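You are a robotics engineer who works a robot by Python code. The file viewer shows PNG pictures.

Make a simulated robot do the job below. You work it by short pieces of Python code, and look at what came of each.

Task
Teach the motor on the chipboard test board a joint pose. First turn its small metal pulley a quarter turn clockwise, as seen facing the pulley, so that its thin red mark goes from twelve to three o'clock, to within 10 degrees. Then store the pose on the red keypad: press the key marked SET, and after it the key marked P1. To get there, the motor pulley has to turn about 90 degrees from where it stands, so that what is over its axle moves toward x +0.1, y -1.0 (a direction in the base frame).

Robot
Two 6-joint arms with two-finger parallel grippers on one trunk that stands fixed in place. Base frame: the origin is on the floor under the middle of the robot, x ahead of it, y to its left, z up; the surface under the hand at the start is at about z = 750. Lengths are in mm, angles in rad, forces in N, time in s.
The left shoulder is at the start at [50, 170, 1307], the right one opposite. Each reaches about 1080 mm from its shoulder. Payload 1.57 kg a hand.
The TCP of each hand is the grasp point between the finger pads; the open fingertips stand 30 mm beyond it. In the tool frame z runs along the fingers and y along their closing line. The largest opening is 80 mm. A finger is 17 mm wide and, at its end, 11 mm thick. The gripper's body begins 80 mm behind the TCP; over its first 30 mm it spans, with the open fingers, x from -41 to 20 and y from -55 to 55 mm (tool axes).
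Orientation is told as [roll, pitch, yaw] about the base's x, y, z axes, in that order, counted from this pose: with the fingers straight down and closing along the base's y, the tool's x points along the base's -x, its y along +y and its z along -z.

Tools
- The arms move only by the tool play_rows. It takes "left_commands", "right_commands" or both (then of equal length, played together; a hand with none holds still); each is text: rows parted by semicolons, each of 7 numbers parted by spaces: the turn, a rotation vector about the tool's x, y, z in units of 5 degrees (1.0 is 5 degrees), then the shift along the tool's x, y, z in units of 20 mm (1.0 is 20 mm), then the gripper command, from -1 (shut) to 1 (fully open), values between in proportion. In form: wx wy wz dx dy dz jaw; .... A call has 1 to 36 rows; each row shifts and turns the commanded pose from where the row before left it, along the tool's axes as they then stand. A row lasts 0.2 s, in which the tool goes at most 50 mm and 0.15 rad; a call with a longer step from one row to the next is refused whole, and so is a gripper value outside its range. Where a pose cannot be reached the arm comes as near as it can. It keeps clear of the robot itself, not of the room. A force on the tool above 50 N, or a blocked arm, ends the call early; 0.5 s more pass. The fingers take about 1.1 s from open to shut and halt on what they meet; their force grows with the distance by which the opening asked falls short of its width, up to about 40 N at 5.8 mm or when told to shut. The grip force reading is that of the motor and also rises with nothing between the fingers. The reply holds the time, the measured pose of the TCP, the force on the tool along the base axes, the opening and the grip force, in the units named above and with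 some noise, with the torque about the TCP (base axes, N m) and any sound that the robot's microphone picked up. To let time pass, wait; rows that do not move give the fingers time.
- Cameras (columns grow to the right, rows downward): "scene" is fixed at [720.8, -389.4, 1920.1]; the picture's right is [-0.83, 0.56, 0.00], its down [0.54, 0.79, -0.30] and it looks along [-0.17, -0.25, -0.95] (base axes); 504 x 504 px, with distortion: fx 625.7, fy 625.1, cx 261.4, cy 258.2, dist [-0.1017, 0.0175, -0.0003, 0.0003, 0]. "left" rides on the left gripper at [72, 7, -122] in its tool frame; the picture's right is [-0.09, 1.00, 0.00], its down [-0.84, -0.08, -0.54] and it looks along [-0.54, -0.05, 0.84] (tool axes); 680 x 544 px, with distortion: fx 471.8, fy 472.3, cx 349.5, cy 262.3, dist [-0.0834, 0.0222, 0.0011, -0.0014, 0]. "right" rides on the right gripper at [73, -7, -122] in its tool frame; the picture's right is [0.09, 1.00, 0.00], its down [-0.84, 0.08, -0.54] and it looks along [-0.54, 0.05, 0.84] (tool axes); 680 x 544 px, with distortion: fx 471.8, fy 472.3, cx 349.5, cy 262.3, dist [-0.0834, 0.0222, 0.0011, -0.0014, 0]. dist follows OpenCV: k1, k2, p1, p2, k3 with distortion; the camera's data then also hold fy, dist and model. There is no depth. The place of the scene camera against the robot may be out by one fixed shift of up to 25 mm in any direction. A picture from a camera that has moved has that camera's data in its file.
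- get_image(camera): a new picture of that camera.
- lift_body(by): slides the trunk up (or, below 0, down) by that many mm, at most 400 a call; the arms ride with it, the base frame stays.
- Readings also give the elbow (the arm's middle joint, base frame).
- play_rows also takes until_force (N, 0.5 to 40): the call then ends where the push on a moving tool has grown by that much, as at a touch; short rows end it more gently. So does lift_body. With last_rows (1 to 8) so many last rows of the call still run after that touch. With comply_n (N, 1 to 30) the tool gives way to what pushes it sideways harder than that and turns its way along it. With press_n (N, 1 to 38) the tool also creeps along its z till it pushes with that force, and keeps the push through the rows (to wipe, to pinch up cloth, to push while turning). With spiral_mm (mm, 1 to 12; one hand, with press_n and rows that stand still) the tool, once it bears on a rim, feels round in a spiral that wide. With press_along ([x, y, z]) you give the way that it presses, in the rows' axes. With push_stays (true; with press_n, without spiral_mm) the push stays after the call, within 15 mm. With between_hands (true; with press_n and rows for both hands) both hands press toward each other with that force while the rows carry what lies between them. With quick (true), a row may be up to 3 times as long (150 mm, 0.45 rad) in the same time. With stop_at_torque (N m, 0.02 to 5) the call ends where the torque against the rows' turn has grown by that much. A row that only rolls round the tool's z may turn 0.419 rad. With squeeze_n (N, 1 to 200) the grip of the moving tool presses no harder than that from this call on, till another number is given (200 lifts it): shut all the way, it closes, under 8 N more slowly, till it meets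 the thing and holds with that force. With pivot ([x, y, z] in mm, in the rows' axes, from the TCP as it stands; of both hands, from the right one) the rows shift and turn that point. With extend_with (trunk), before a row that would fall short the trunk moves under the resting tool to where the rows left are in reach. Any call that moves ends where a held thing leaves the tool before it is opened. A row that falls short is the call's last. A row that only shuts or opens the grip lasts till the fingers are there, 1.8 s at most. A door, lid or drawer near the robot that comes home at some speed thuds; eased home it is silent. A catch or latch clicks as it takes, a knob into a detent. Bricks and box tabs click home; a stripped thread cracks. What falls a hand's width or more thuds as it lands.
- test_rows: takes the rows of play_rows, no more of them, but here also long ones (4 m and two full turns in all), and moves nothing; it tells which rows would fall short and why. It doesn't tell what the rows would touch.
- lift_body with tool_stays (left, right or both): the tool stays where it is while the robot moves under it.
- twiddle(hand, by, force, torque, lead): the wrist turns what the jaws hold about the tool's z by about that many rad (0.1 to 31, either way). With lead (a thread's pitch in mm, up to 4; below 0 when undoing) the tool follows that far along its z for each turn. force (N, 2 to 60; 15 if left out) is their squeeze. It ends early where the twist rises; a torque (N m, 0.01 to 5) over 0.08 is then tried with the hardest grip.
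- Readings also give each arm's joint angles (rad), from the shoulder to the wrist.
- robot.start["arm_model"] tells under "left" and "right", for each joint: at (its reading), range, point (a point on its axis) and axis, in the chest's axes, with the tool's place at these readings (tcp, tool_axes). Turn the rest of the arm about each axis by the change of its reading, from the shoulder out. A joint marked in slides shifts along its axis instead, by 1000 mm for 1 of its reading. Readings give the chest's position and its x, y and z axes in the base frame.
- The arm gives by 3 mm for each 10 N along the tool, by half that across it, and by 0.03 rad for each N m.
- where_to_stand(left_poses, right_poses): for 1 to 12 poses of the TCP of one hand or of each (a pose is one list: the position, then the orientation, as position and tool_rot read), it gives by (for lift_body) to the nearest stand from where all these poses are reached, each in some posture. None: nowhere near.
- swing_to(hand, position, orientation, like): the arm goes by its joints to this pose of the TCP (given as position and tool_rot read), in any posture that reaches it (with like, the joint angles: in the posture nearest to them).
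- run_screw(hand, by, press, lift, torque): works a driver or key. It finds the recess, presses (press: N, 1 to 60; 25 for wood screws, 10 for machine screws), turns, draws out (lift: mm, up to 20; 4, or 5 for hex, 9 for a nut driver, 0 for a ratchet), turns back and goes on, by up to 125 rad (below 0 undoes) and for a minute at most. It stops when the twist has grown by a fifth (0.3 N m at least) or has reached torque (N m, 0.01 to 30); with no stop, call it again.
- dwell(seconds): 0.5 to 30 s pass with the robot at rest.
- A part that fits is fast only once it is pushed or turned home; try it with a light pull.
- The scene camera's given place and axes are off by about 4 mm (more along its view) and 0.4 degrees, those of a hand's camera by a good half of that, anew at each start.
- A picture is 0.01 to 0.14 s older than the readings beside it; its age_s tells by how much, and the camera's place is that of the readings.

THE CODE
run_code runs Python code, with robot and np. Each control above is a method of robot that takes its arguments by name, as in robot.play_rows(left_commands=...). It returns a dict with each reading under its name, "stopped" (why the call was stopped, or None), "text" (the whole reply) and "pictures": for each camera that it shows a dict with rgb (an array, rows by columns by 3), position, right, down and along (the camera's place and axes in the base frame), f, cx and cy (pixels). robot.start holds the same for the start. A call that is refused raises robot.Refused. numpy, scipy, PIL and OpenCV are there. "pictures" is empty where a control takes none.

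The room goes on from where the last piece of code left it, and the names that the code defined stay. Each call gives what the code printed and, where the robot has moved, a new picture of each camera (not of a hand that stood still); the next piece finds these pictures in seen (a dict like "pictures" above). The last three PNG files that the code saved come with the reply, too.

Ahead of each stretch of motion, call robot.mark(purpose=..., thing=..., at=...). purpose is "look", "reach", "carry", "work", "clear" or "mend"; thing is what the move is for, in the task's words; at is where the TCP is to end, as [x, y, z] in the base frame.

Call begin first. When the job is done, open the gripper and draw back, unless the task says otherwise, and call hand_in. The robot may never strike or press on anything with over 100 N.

Request:
begin()

```text
The code runs in /workdir/runs/start0.
time_s: 0.0
left_position: [792.0, 169.6, 1086.0]
left_tool_rot: [0.0, 0.001, 0.0]
left_contact_force: [0.1, 0.0, -0.3]
left_wrist_torque: [-0.02, -0.02, -0.01]
left_finger_gap: 80.2
left_grasp_force: 0.0
left_joint angles: [0.0, 0.0, 0.162, 0.18, 0.0, -1.571, 0.0]
left_elbow: [693.9, 172.3, 1308.0]
right_position: [504.8, -567.7, 1085.5]
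right_tool_rot: [0.0, 0.0, 0.0]
right_contact_force: [0.1, 0.4, 0.2]
right_wrist_torque: [0.01, 0.01, -0.03]
right_finger_gap: 80.0
right_grasp_force: 0.0
right_joint angles: [0.719, 0.0, 0.101, 0.101, 0.0, -1.571, -0.719]
right_elbow: [430.6, -497.6, 1305.5]
trunk travel left (down, up): [-812.0, 158.0]
chest position: [0.9, -0.1, 1306.0]
chest axes: [[1.0, -0.0002, -0.0006], [0.0002, 1.0, 0.0006], [0.0006, -0.0006, 1.0]]
at 0 s; pictures: scene, right, left
```

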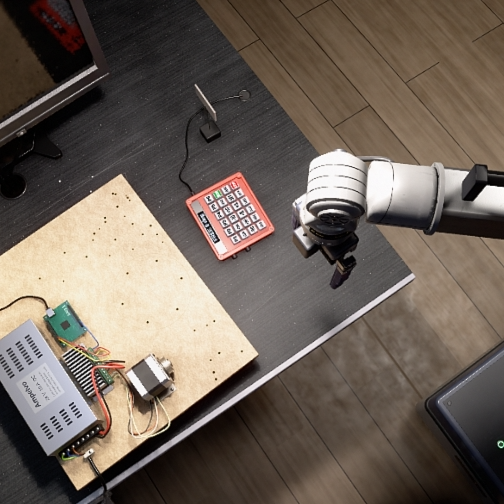

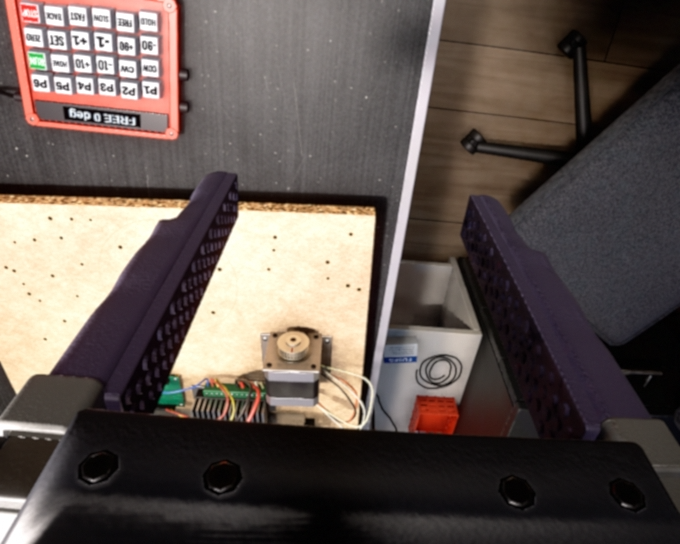

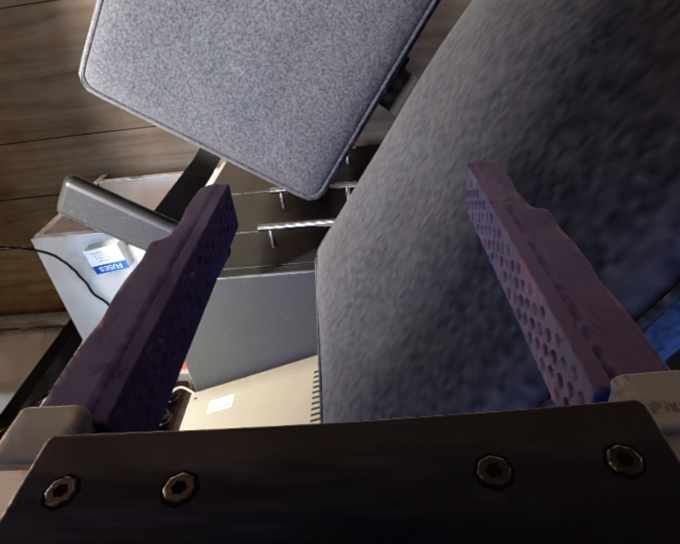

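```python
import json, cv2
from PIL import Image
S=robot.start
for k,v in S.items():
    if k not in('pictures','text'): print(k, v)
for c,p in S['pictures'].items():
    print(c,{k:v for k,v in p.items() if k!='rgb'})
def crop(p,box,s,name):
    im=Image.fromarray(p['rgb']).crop(box); im=im.resize((im.width*s,im.height*s),Image.BICUBIC); im.save(name)
P=S['pictures']
crop(P['scene'],(100,330,200,450),8,'a.png')
crop(P['right'],(230,300,380,440),7,'b.png')
im=Image.fromarray(P['right']['rgb']).crop((0,0,200,150)).resize((1200,900),Image.BICUBIC).rotate(180); im.save('c.png')
```

```text
stopped None
time_s 0.0
left_position [792.0, 169.6, 1086.0]
left_tool_rot [0.0, 0.001, 0.0]
left_contact_force [0.1, 0.0, -0.3]
left_wrist_torque [-0.02, -0.02, -0.01]
left_finger_gap 80.2
left_grasp_force 0.0
left_joint angles [0.0, 0.0, 0.162, 0.18, 0.0, -1.571, 0.0]
left_elbow [693.9, 172.3, 1308.0]
right_position [504.8, -567.7, 1085.5]
right_tool_rot [0.0, 0.0, 0.0]
right_contact_force [0.1, 0.4, 0.2]
right_wrist_torque [0.01, 0.01, -0.03]
right_finger_gap 80.0
right_grasp_force 0.0
right_joint angles [0.719, 0.0, 0.101, 0.101, 0.0, -1.571, -0.719]
right_elbow [430.6, -497.6, 1305.5]
trunk travel left (down, up) [-812.0, 158.0]
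chest position [0.9, -0.1, 1306.0]
chest axes [[1.0, -0.0002, -0.0006], [0.0002, 1.0, 0.0006], [0.0006, -0.0006, 1.0]]
arm_model {'left': {'at': [0.0, 0.0, 0.16214, 0.18029, 0.0, -1.57097, 0.0], 'range': [[-1.8675, 1.8675], [0.0, 0.0], [0.0, 0.24435], [0.0, 0.24435], [-2.86234, 2.86234], [-2.00713, 2.00713], [-3.00197, 3.00197]], 'point': [[49.3, 170.7, -109.4], [49.3, 170.7, 0.6], [491.5, 170.7, 0.9], [691.8, 170.7, 1.0], [691.8, 170.7, 1.0], [791.8, 170.7, 1.0], [791.9, 170.7, -64.0]], 'axis': [[-0.0006, 0.0006, 1.0], [0.0, 0.0, 0.0], [1.0, 0.0, 0.0006], [1.0, 0.0, 0.0006], [-1.0, 0.0, -0.0006], [0.0, -1.0, 0.0005], [-0.0005, 0.0005, 1.0]], 'slides': [False, False, True, True, False, False, False], 'tcp': [791.9, 170.6, -219.0], 'tool_axes': [[-1.0, 0.0, -0.0005], [0.0, 1.0, -0.0005], [0.0005, -0.0005, -1.0]]}, 'right': {'at': [0.71838, 0.0, 0.10088, 0.10088, 0.00017, -1.57027, -0.7182], 'range': [[-1.8675, 1.8675], [0.0, 0.0], [0.0, 0.24435], [0.0, 0.24435], [-2.86234, 2.86234], [-2.00713, 2.00713], [-3.00197, 3.00197]], 'point': [[49.3, -169.3, -109.2], [49.3, -169.3, 0.8], [336.0, -420.0, 1.1], [427.1, -499.6, 1.2], [427.1, -499.6, 1.2], [502.3, -565.4, 1.3], [502.4, -565.4, -63.7]], 'axis': [[0.0006, -0.0006, -1.0], [0.0, 0.0, 0.0], [0.7529, -0.6582, 0.0008], [0.7529, -0.6582, 0.0008], [0.7529, -0.6582, 0.0008], [-0.6582, -0.7529, -0.0001], [0.001, -0.0008, -1.0]], 'slides': [False, False, True, True, False, False, False], 'tcp': [502.6, -565.5, -218.7], 'tool_axes': [[-1.0, 0.0001, -0.001], [0.0001, 1.0, -0.0008], [0.001, -0.0008, -1.0]]}}
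scene {'position': array([ 720.8, -389.4, 1920.1]), 'right': array([-0.8265,  0.563 ,  0.    ]), 'down': array([ 0.5371,  0.7885, -0.2997]), 'along': array([-0.1687, -0.2477, -0.954 ]), 'f': 625.7, 'cx': 261.4, 'cy': 258.2, 'fy': 625.1, 'dist': array([-0.1017,  0.0175, -0.0003,  0.0003,  0.    ]), 'model': 'radial', 'age_s': 0.06}
right {'position': array([ 430.7, -573.5, 1206.6]), 'right': array([-0.0927,  0.9957,  0.0012]), 'down': array([0.837 , 0.0772, 0.5418]), 'along': array([ 0.5393,  0.0512, -0.8405]), 'f': 471.8, 'cx': 349.5, 'cy': 262.3, 'fy': 472.3, 'dist': array([-0.0834,  0.0222,  0.0011, -0.0014,  0.    ]), 'model': 'radial', 'age_s': 0.024}
left {'position': array([ 720.5,  176.1, 1206.2]), 'right': array([9.220e-02, 9.957e-01, 4.000e-04]), 'down': array([ 0.8361, -0.0777,  0.5429]), 'along': array([ 0.5406, -0.0497, -0.8398]), 'f': 471.8, 'cx': 349.5, 'cy': 262.3, 'fy': 472.3, 'dist': array([-0.0834,  0.0222,  0.0011, -0.0014,  0.    ]), 'model': 'radial', 'age_s': 0.035}
at 0 s; pictures: a.png, b.png, c.png
```

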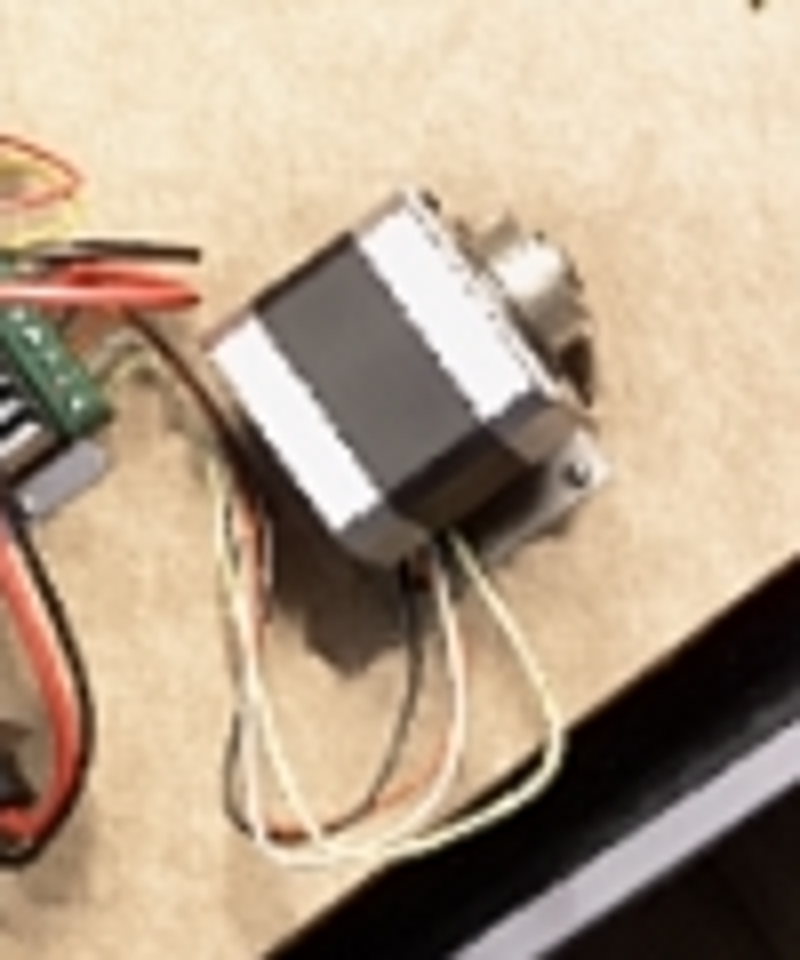

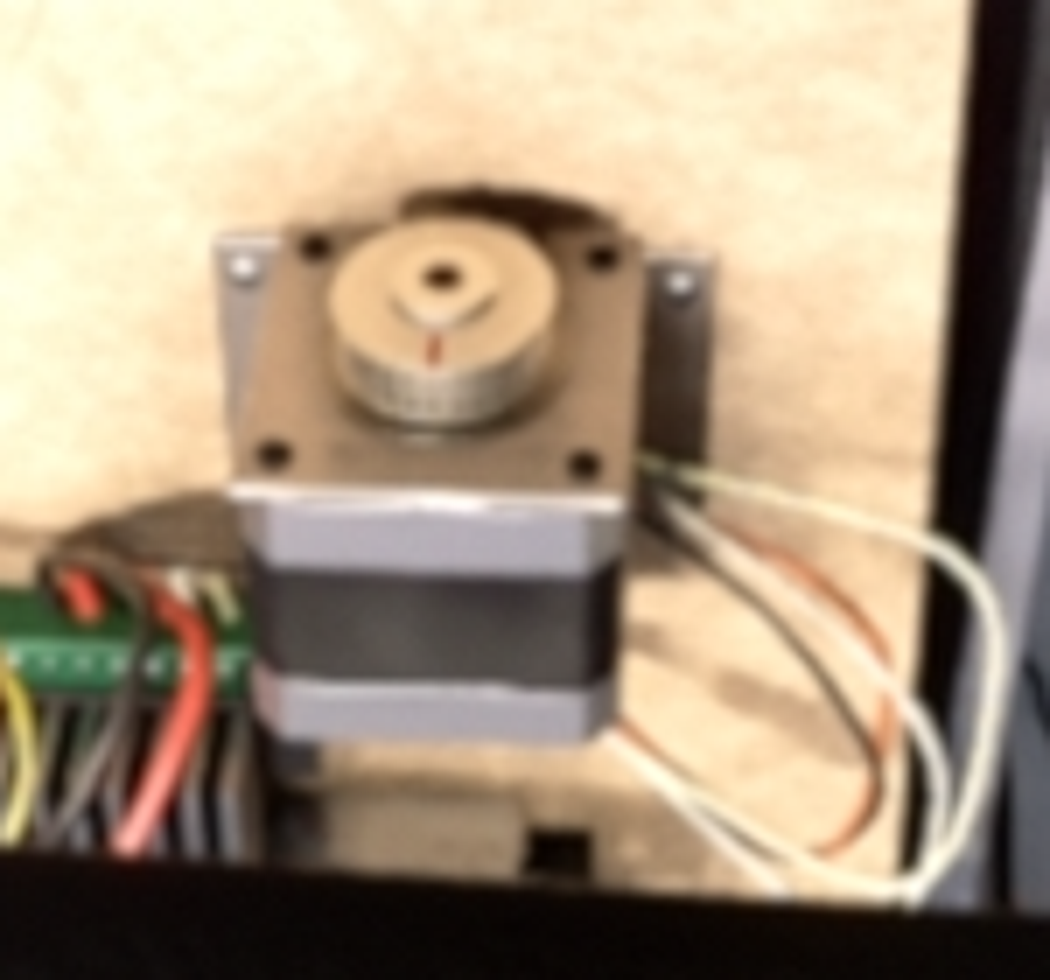

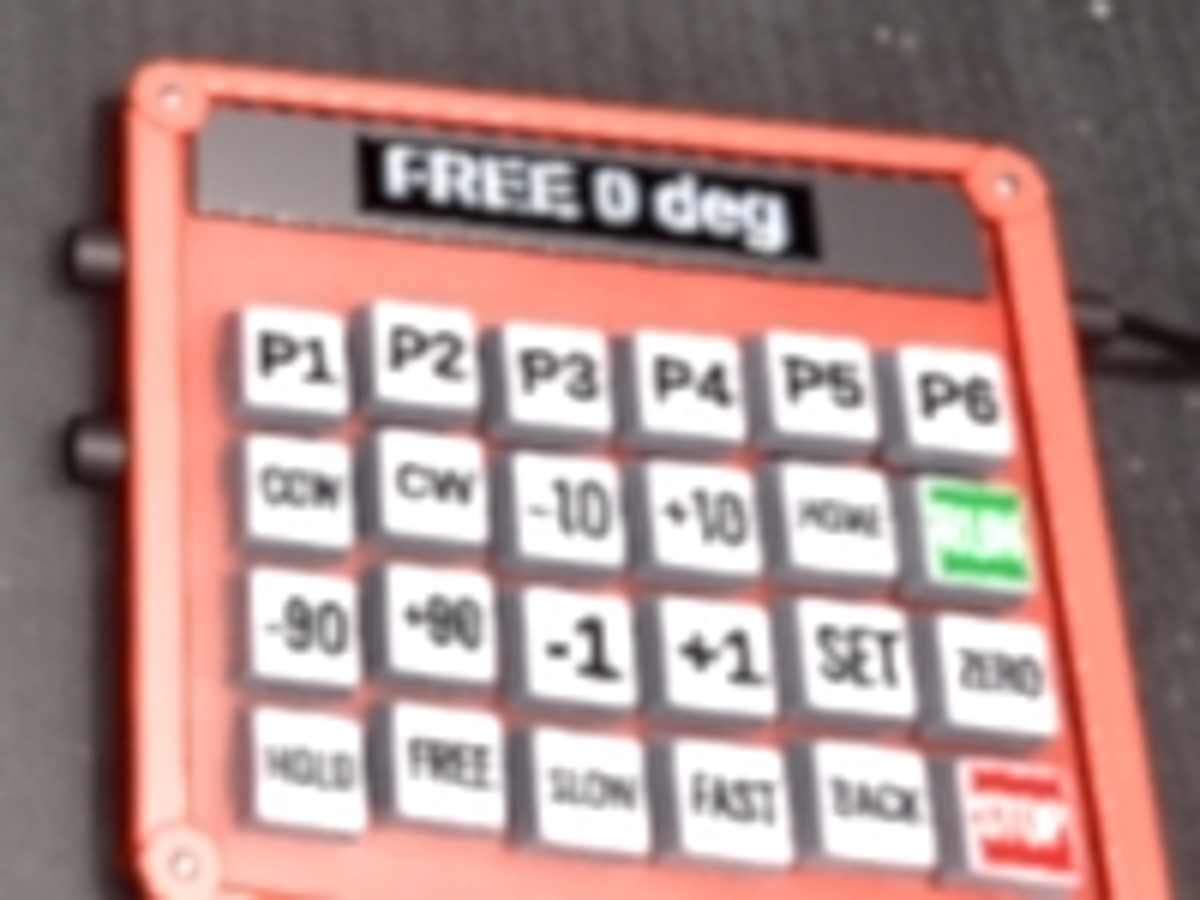

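```python
def Kd(p): return np.array([[p['f'],0,p['cx']],[0,p['fy'],p['cy']],[0,0,1.]]),np.array(p['dist'],float)
def Rc(p): return np.array([p['right'],p['down'],p['along']],float)
def ray(p,uv):
    K,d=Kd(p); n=cv2.undistortPointsIter(np.array([[uv]],float),K,d,None,None,(3,50,1e-9))[0,0]
    v=Rc(p).T@np.array([n[0],n[1],1]); return np.array(p['position'],float),v/np.linalg.norm(v)
def atz(p,uv,z):
    o,v=ray(p,uv); return o+v*(z-o[2])/v[2]
def proj(p,X):
    X=np.atleast_2d(X).astype(float); K,d=Kd(p)
    c=(X-p['position'])@Rc(p).T
    return cv2.projectPoints(c,np.zeros(3),np.zeros(3),K,d)[0][:,0]
def tri(*obs):
    A=np.zeros((3,3));b=np.zeros(3);rs=[ray(p,uv) for p,uv in obs]
    for o,v in rs:
        M=np.eye(3)-np.outer(v,v);A+=M;b+=M@o
    X=np.linalg.solve(A,b)
    return X,[round(float(np.linalg.norm(np.cross(X-o,v))),1) for o,v in rs]
np.set_printoptions(precision=3,suppress=True)
sc,r0,l0=P['scene'],P['right'],P['left']
crop(l0,(0,0,680,544),2,'a.png')
crop(sc,(0,0,504,504),3,'b.png')
crop(sc,(175,160,285,270),9,'c.png')
def cs(x,y): return (100+(x+.5)/8-.5,330+(y+.5)/8-.5)
def cr(x,y): return (230+(x+.5)/7-.5,300+(y+.5)/7-.5)
print('foot screw',tri((sc,cs(575,472)),(r0,cr(680,285))))
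print('plate top +y',tri((sc,cs(570,405)),(r0,cr(635,505))))
print('plate top -y',tri((sc,cs(412,185)),(r0,cr(228,490))))
print('rear top +y',tri((sc,cs(335,530)),(r0,cr(572,742))))
print('rear top -y',tri((sc,cs(212,352)),(r0,cr(283,735))))
print('board corner',tri((sc,(257,354)),(r0,(375,215))))
```

```text
foot screw (array([ 789.987, -566.448,  811.654]), [1.3, 1.3])
plate top +y (array([ 780.073, -570.434,  869.233]), [0.4, 0.4])
plate top -y (array([ 783.441, -628.699,  868.442]), [0.2, 0.2])
rear top +y (array([ 834.899, -576.698,  866.572]), [0.0, 0.0])
rear top -y (array([ 837.07 , -621.768,  867.321]), [0.9, 0.9])
board corner (array([ 630.893, -532.287,  810.558]), [2.1, 2.1])
at 0 s; pictures: a.png, b.png, c.png
```

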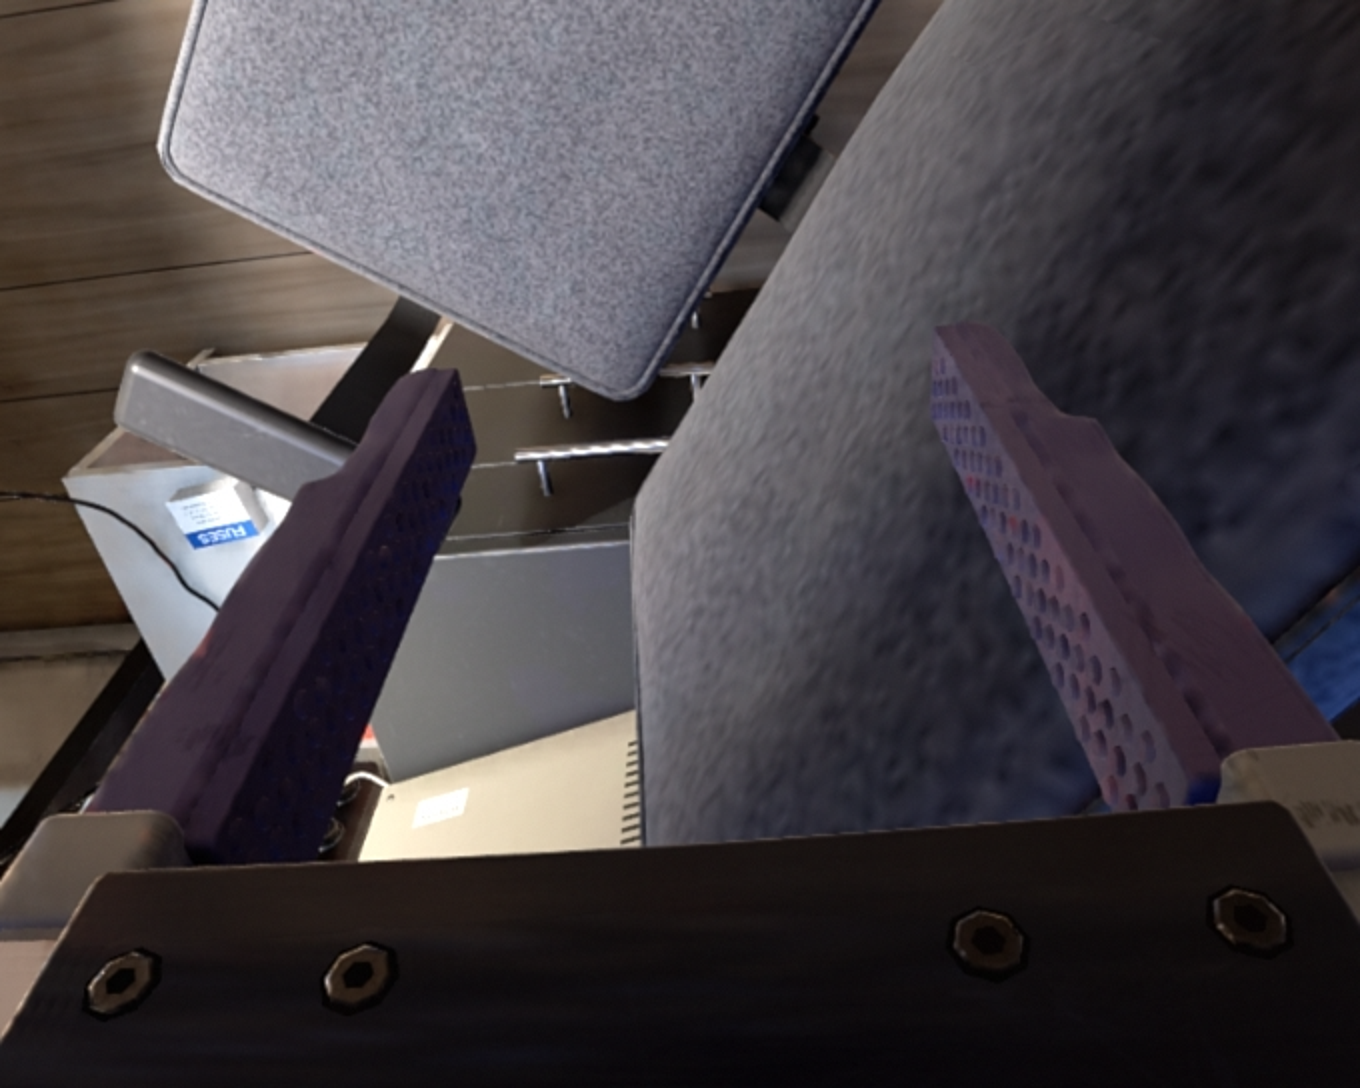

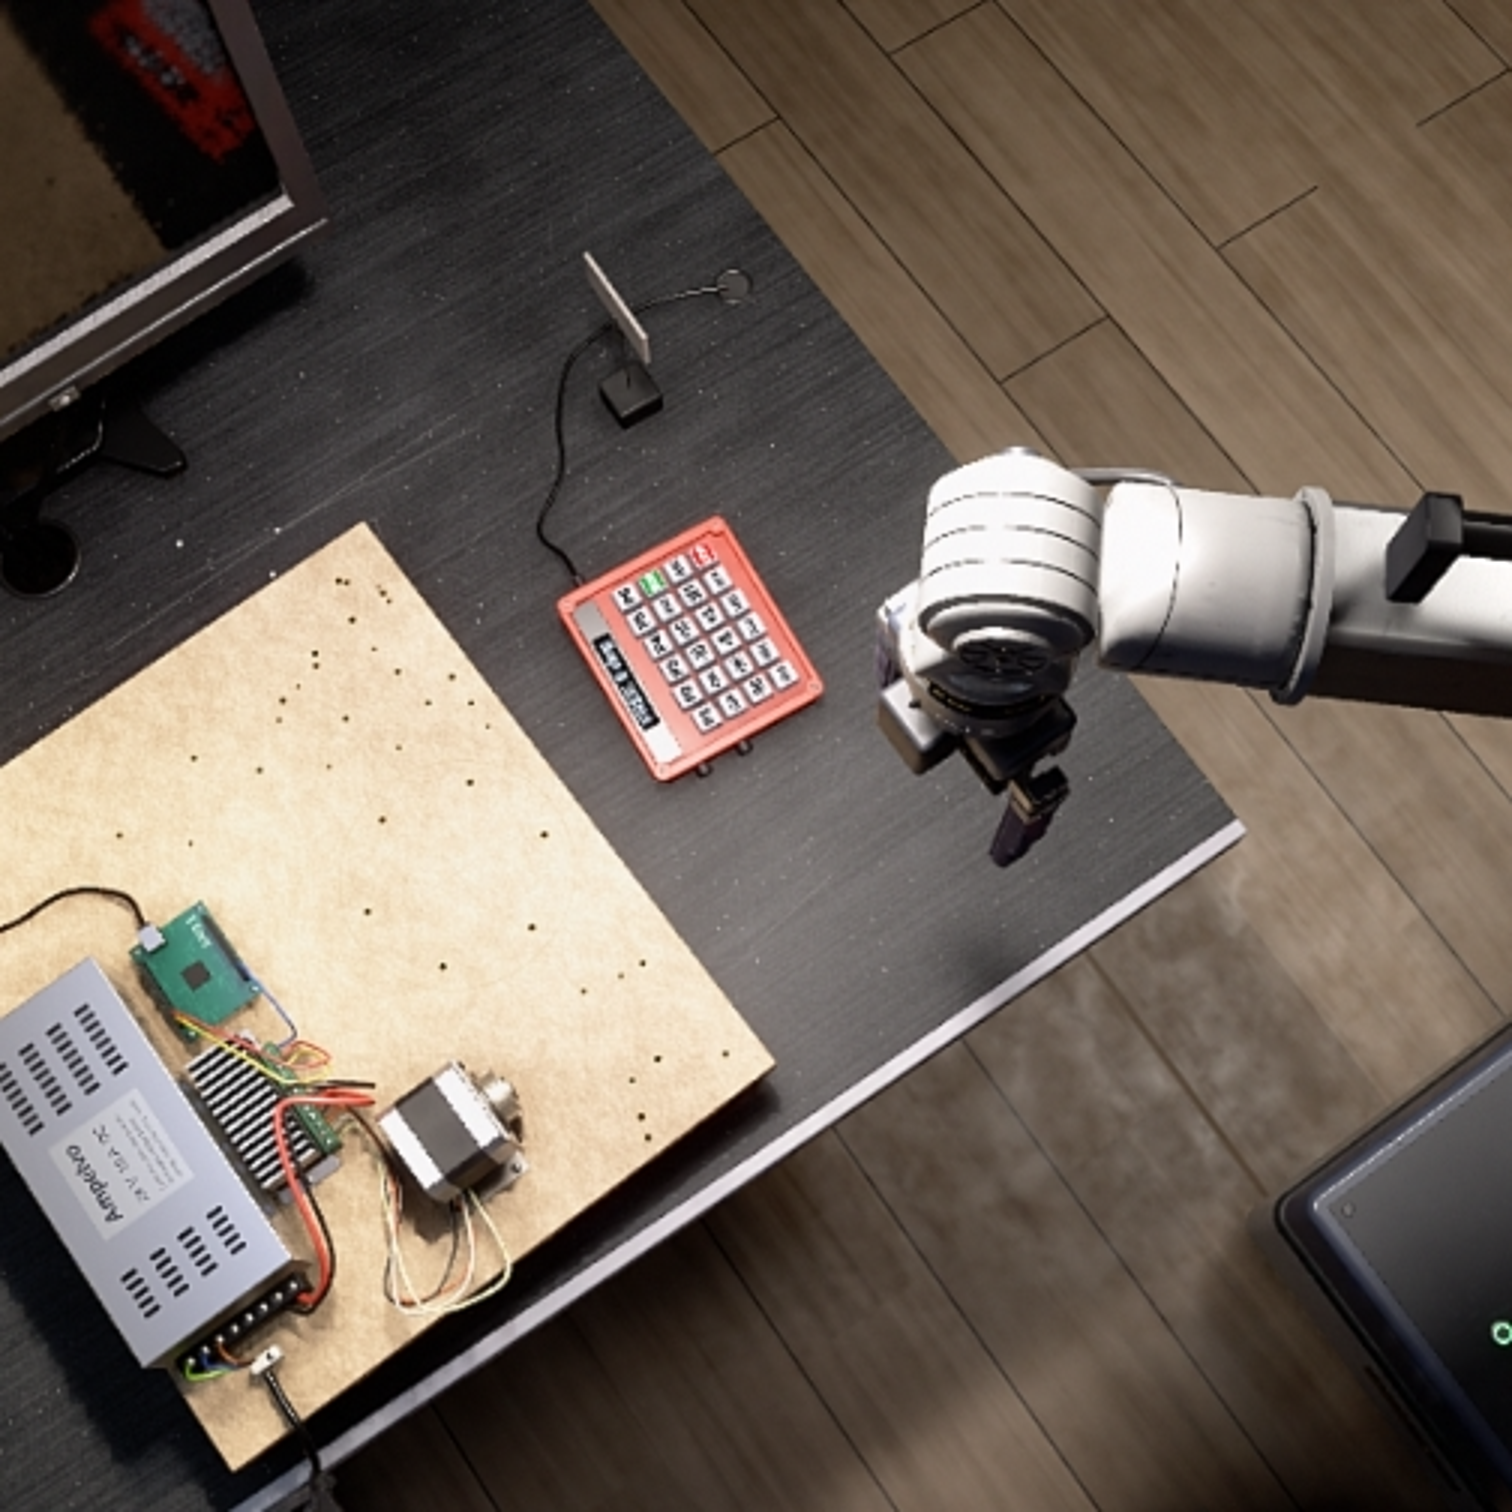

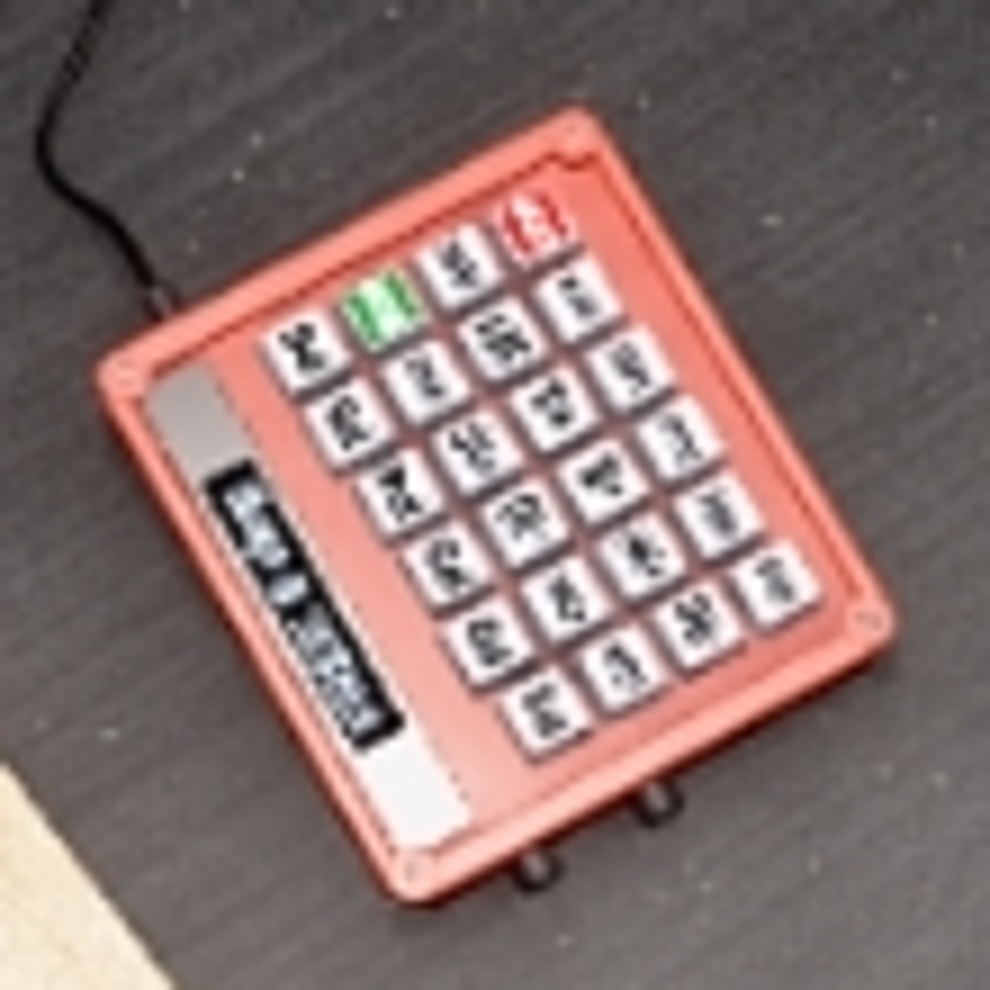

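```python
tcp=np.array(S['right_position'])
for d in [(8,40,-30),(-8,40,-30),(8,51,-30),(-8,51,-30)]:
    print(d,proj(sc,tcp+d))
crop(sc,(280,190,380,300),9,'a.png')
def ck(x,y): return (175+(x+.5)/9-.5,160+(y+.5)/9-.5)
def ckr(x,y): return ((1199-x+.5)/6-.5,(899-y+.5)/6-.5)
pairs={'P1':(ck(545,712),ckr(293,360)),'SET':(ck(502,342),ckr(858,658)),'P6':(ck(303,352),ckr(957,400)),'HOLD':(ck(779,582),ckr(308,768)),
's1':(ck(413,868),ckr(170,97)),'s2':(ck(127,377),ckr(1008,185)),'s3':(ck(868,620),ckr(183,865))}
for k,(a,b) in pairs.items(): print(k,tri((sc,a),(r0,b)), atz(r0,b,780), atz(sc,a,780))
for z in (768,790,810):
    print(z,'corner',atz(r0,(375,215),z),atz(sc,(257,354),z),'screws',atz(r0,cr(680,285),z+3),atz(r0,cr(243,267),z+3))
from scipy.spatial.transform import Rotation as Ro
R0=np.diag([-1.,1,-1])
def Rtool(rpy): return Ro.from_euler('xyz',rpy).as_matrix()@R0
def rpy_of(R): return Ro.from_matrix(R@R0.T).as_euler('xyz')
print(robot.test_rows(right_commands="0 0 0 0 0 1 1;0 0 0 0 0 1 1;0 0 0 0 0 1 1;0 0 0 0 0 1 1;0 0 0 0 0 1 1;0 0 0 0 0 1 1;0 0 0 0 0 1 1;0 0 0 0 0 1 1")['text'])
print(robot.test_rows(right_commands=";".join(["0 0 0 0 0 -1 1"]*8))['text'])
print(robot.test_rows(right_commands=";".join(["0 0 0 -2 0 0 1"]*10))['text'])
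print(robot.test_rows(left_commands=";".join(["0 0 0 2 0 0 1"]*10))['text'])
```

```text
(8, 40, -30) [[327.13  284.976]]
(-8, 40, -30) [[336.128 278.908]]
(8, 51, -30) [[331.654 291.123]]
(-8, 51, -30) [[340.663 285.018]]
P1 (array([ 539.188, -744.171,  777.727]), [3.1, 3.1]) [ 538.898 -740.008  780.   ] [ 538.854 -746.659  780.   ]
SET (array([ 500.937, -820.298,  780.551]), [3.3, 3.3]) [ 502.208 -817.236  780.   ] [ 499.189 -823.642  780.   ]
P6 (array([ 538.271, -842.805,  781.213]), [3.1, 3.1]) [ 539.617 -840.3    780.   ] [ 536.53 -846.28  780.  ]
HOLD (array([ 481.988, -738.809,  781.963]), [3.5, 3.5]) [ 482.772 -735.889  780.   ] [ 480.648 -743.004  780.   ]
s1 (array([ 580.883, -732.249,  771.06 ]), [3.5, 3.5]) [ 577.826 -725.383  780.   ] [ 581.462 -733.179  780.   ]
s2 (array([ 572.833, -860.898,  778.107]), [3.1, 3.1]) [ 573.121 -856.364  780.   ] [ 571.601 -863.093  780.   ]
s3 (array([ 469.325, -722.735,  774.995]), [3.6, 3.6]) [ 469.24  -717.285  780.   ] [ 469.718 -724.979  780.   ]
768 corner [ 651.437 -525.772  768.   ] [ 628.239 -539.769  768.   ] screws [ 826.444 -564.318  771.   ] [ 829.51  -641.043  771.   ]
790 corner [ 640.365 -528.166  790.   ] [ 630.007 -536.898  790.   ] screws [ 806.457 -564.782  793.   ] [ 809.368 -637.632  793.   ]
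810 corner [ 630.299 -530.343  810.   ] [ 631.614 -534.287  810.   ] screws [ 788.287 -565.203  813.   ] [ 791.057 -634.531  813.   ]
right hand would fall short: row 1, 2, 3, 4, 5, 6, 7, 8 (row 1: the arm can't take that pose from this posture; short by 20.0 mm and 0.0 rad; no clear posture reaches the last pose from here; with extend_with the robot looks for a place from which the rows are in reach)
right hand would fall short: row 1, 2, 3, 4, 5, 6, 7, 8 (row 1: the arm can't take that pose from this posture; short by 20.0 mm and 0.0 rad; no clear posture reaches the last pose from here; with extend_with the robot looks for a place from which the rows are in reach)
right hand would fall short: row 9, 10 (row 9: joint 2, 3 at its end (1 is at the shoulder); short by 35.0 mm and 0.0 rad; no clear posture reaches the last pose from here; with extend_with the robot looks for a place from which the rows are in reach)
left hand would fall short: row 9, 10 (row 9: joint 2, 3 at its end (1 is at the shoulder); short by 25.0 mm and 0.0 rad; no clear posture reaches the last pose from here; with extend_with the robot looks for a place from which the rows are in reach)
at 0 s; pictures: scene, a.png
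```

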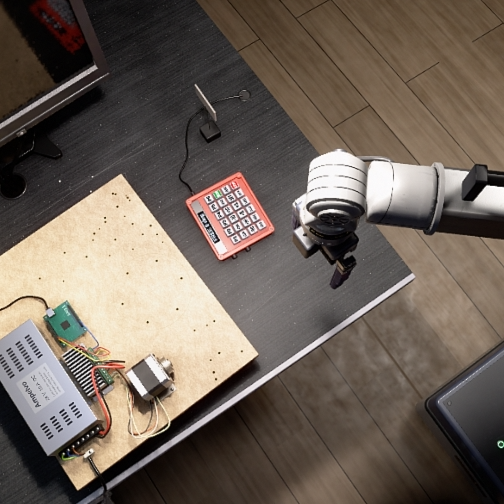

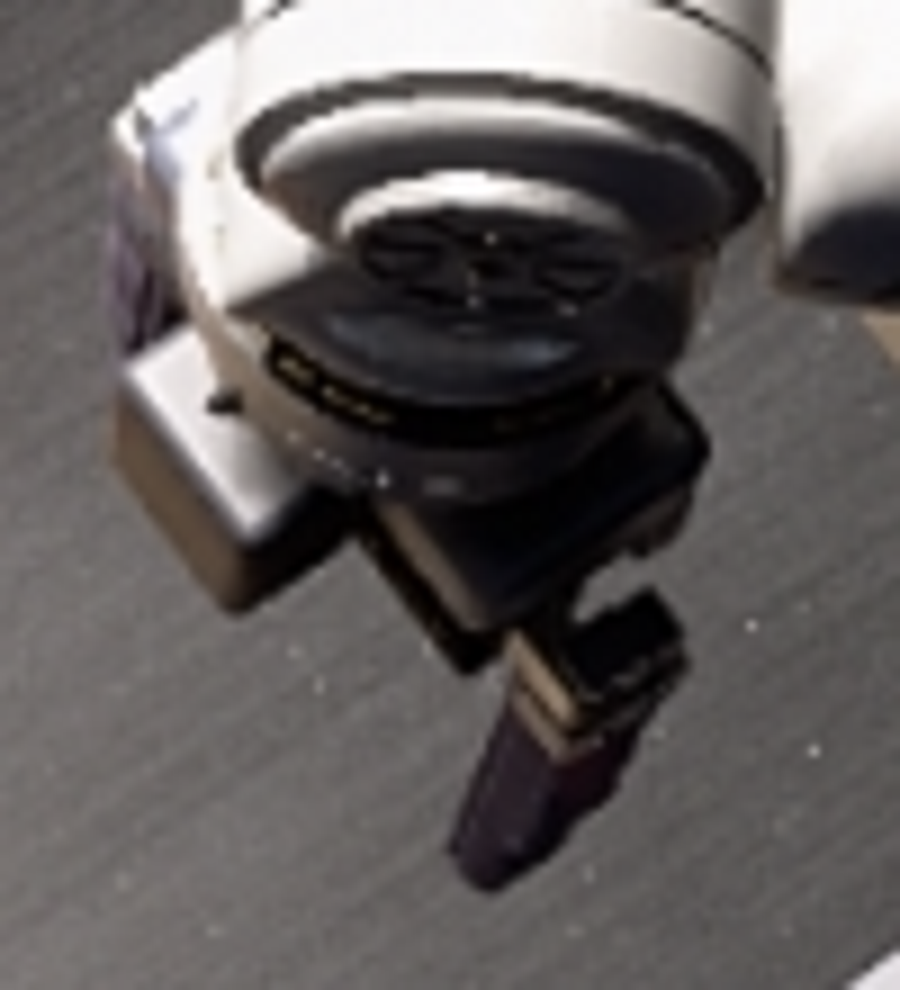

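```python
print('seat corner',tri((l0,(82,84)),(r0,(622,347))))
print('fuses',tri((l0,(111,267)),(r0,(400,359))))
print('bin corner',tri((l0,(33,240)),(r0,(389,326))))
for z in (450,500):
    print('seat',z,[atz(l0,u,z).round() for u in [(82,84),(318,198),(100,0),(438,0)]],[atz(r0,u,z).round() for u in [(622,347),(515,212),(679,57),(679,307)]])
for z in (650,700,750):
    print('armrest',z,[atz(l0,u,z).round() for u in [(68,177),(58,208),(178,222),(147,248)]])
for z in (550,700,900,1000,1040):
    print('back',z,[atz(l0,u,z).round()[:2] for u in [(470,0),(400,113),(317,255),(322,420),(640,320),(679,285),(540,405)]])
im=(255*(l0['rgb']/255.)**0.55).astype(np.uint8);Image.fromarray(im).resize((1360,1088),Image.BICUBIC).save('a.png')
im=(255*(r0['rgb']/255.)**0.6).astype(np.uint8);Image.fromarray(im).resize((1360,1088),Image.BICUBIC).save('b.png')
```

```text
seat corner (array([ 823.488, -127.981,  709.595]), [31.4, 31.4])
fuses (array([1214.605, -377.635,  388.299]), [2.6, 2.6])
bin corner (array([1072.027, -436.36 ,  469.481]), [17.4, 17.4])
seat 450 [array([ 835., -258.,  450.]), array([1068.,   89.,  450.]), array([ 723., -187.,  450.]), array([773., 299., 450.])] [array([1084.,  101.,  450.]), array([ 781., -239.,  450.]), array([490., -51., 450.]), array([963., 181., 450.])]
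seat 500 [array([ 827., -229.,  500.]), array([1045.,   94.,  500.]), array([ 722., -163.,  500.]), array([769., 291., 500.])] [array([1041.,   56.,  500.]), array([ 758., -262.,  500.]), array([486., -86., 500.]), array([928., 131., 500.])]
armrest 650 [array([ 914., -206.,  650.]), array([ 956., -238.,  650.]), array([993., -80., 650.]), array([1029., -136.,  650.])]
armrest 700 [array([ 897., -172.,  700.]), array([ 935., -201.,  700.]), array([969., -57., 700.]), array([1001., -108.,  700.])]
armrest 750 [array([ 879., -137.,  750.]), array([ 913., -164.,  750.]), array([944., -34., 750.]), array([973., -80., 750.])]
back 550 [array([769., 323.]), array([904., 230.]), array([1124.,   86.]), array([1536.,   42.]), array([1320.,  665.]), array([1245.,  718.]), array([1537.,  505.])]
back 700 [array([758., 290.]), array([862., 218.]), array([1032.,  106.]), array([1350.,   73.]), array([1183.,  553.]), array([1125.,  594.]), array([1350.,  430.])]
back 900 [array([743., 245.]), array([806., 201.]), array([909., 134.]), array([1101.,  114.]), array([1000.,  404.]), array([965., 429.]), array([1102.,  330.])]
back 1000 [array([736., 222.]), array([778., 193.]), array([847., 148.]), array([977., 134.]), array([909., 330.]), array([885., 347.]), array([977., 280.])]
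back 1040 [array([733., 213.]), array([767., 190.]), array([823., 153.]), array([927., 142.]), array([872., 300.]), array([853., 313.]), array([927., 260.])]
at 0 s; pictures: a.png, b.png
```

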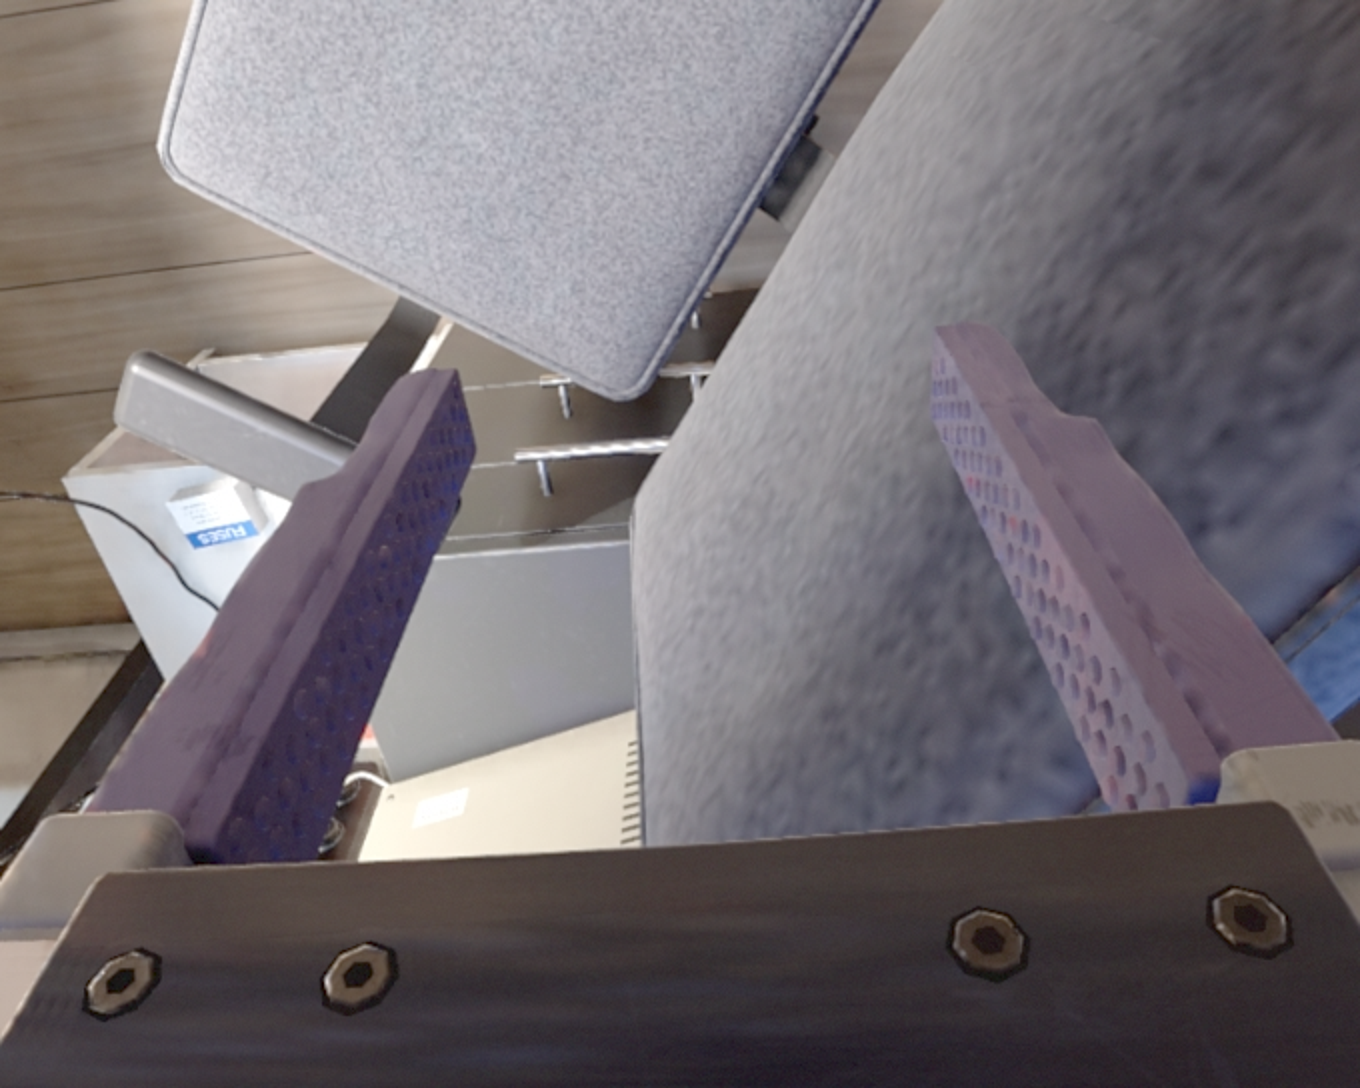

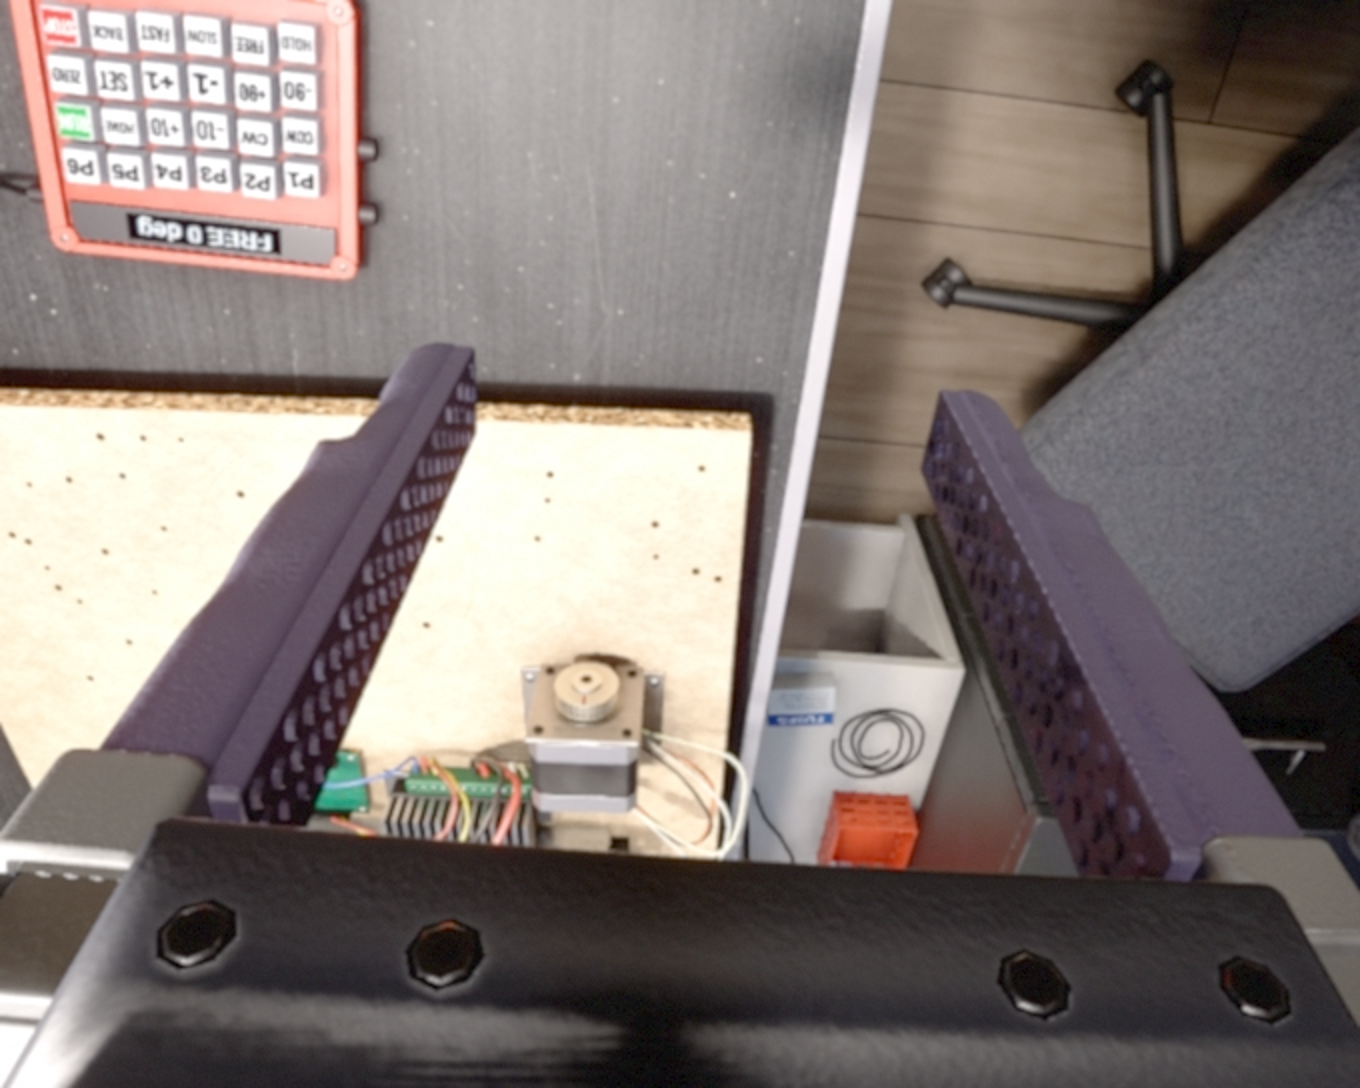

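```python
def onplane(p,uv,X0,n):
    o,v=ray(p,uv); return o+v*((np.array(X0)-o)@n)/(v@n)
psi=np.radians(3);d=np.array([np.cos(psi),np.sin(psi),0])
X0=np.array([781.7,-599.5,869])
H=[onplane(r0,cr(*u),X0,d) for u in [(315,246),(602,256),(273,455),(584,465)]]
print(np.array(H),np.mean(H,0))
print('plate',[onplane(r0,cr(*u),X0,d) for u in [(283,225),(642,236),(230,483),(635,497)]])
C=np.mean(H,0)
print('face centre',atz(r0,cr(443,293),C[2]),'shaft end',atz(r0,cr(441,276),C[2]),'L',atz(r0,cr(330,298),C[2]),'R',atz(r0,cr(557,293),C[2]))
print('rim top front',atz(r0,cr(432,372),C[2]+16.5),'rim top rear',atz(r0,cr(432,428),C[2]+16.5))
# fingertips in tool frame (inner faces at y=+-40)
Rt=Rtool(S['right_tool_rot'])
def totool(X,R=Rt,t=tcp): return R.T@(X-t)
for u,y in [((237,174),-40),((238,214),-40),((470,196),40),((461,233),40),((121,394),-40),((586,425),40)]:
    print(u,totool(onplane(r0,u,tcp+[0,y,0],np.array([0,1.,0]))))
crop(r0,(150,155,270,275),8,'a.png');crop(r0,(440,180,560,300),8,'b.png')
```

```text
[[ 782.919 -622.769  815.891]
 [ 780.565 -577.845  816.082]
 [ 782.931 -622.986  861.351]
 [ 780.564 -577.826  861.379]] [ 781.745 -600.356  838.676]
plate [array([ 783.216, -628.424,  811.216]), array([ 780.25 , -571.826,  811.101]), array([ 783.212, -628.357,  867.202]), array([ 780.16 , -570.117,  867.439])]
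face centre [ 769.863 -600.814  838.676] shaft end [ 766.509 -601.197  838.676] L [ 772.48  -617.617  838.676] R [ 768.257 -583.885  838.676]
rim top front [ 770.162 -600.786  855.176] rim top rear [ 781.404 -600.522  855.176]
(237, 174) [  5.86  -40.     38.229]
(238, 214) [-10.043 -40.     37.638]
(470, 196) [12.848 40.    20.409]
(461, 233) [-1.113 40.    20.286]
(121, 394) [  6.998 -40.    -65.163]
(586, 425) [ 13.296  40.    -71.137]
at 0 s; pictures: a.png, b.png
```

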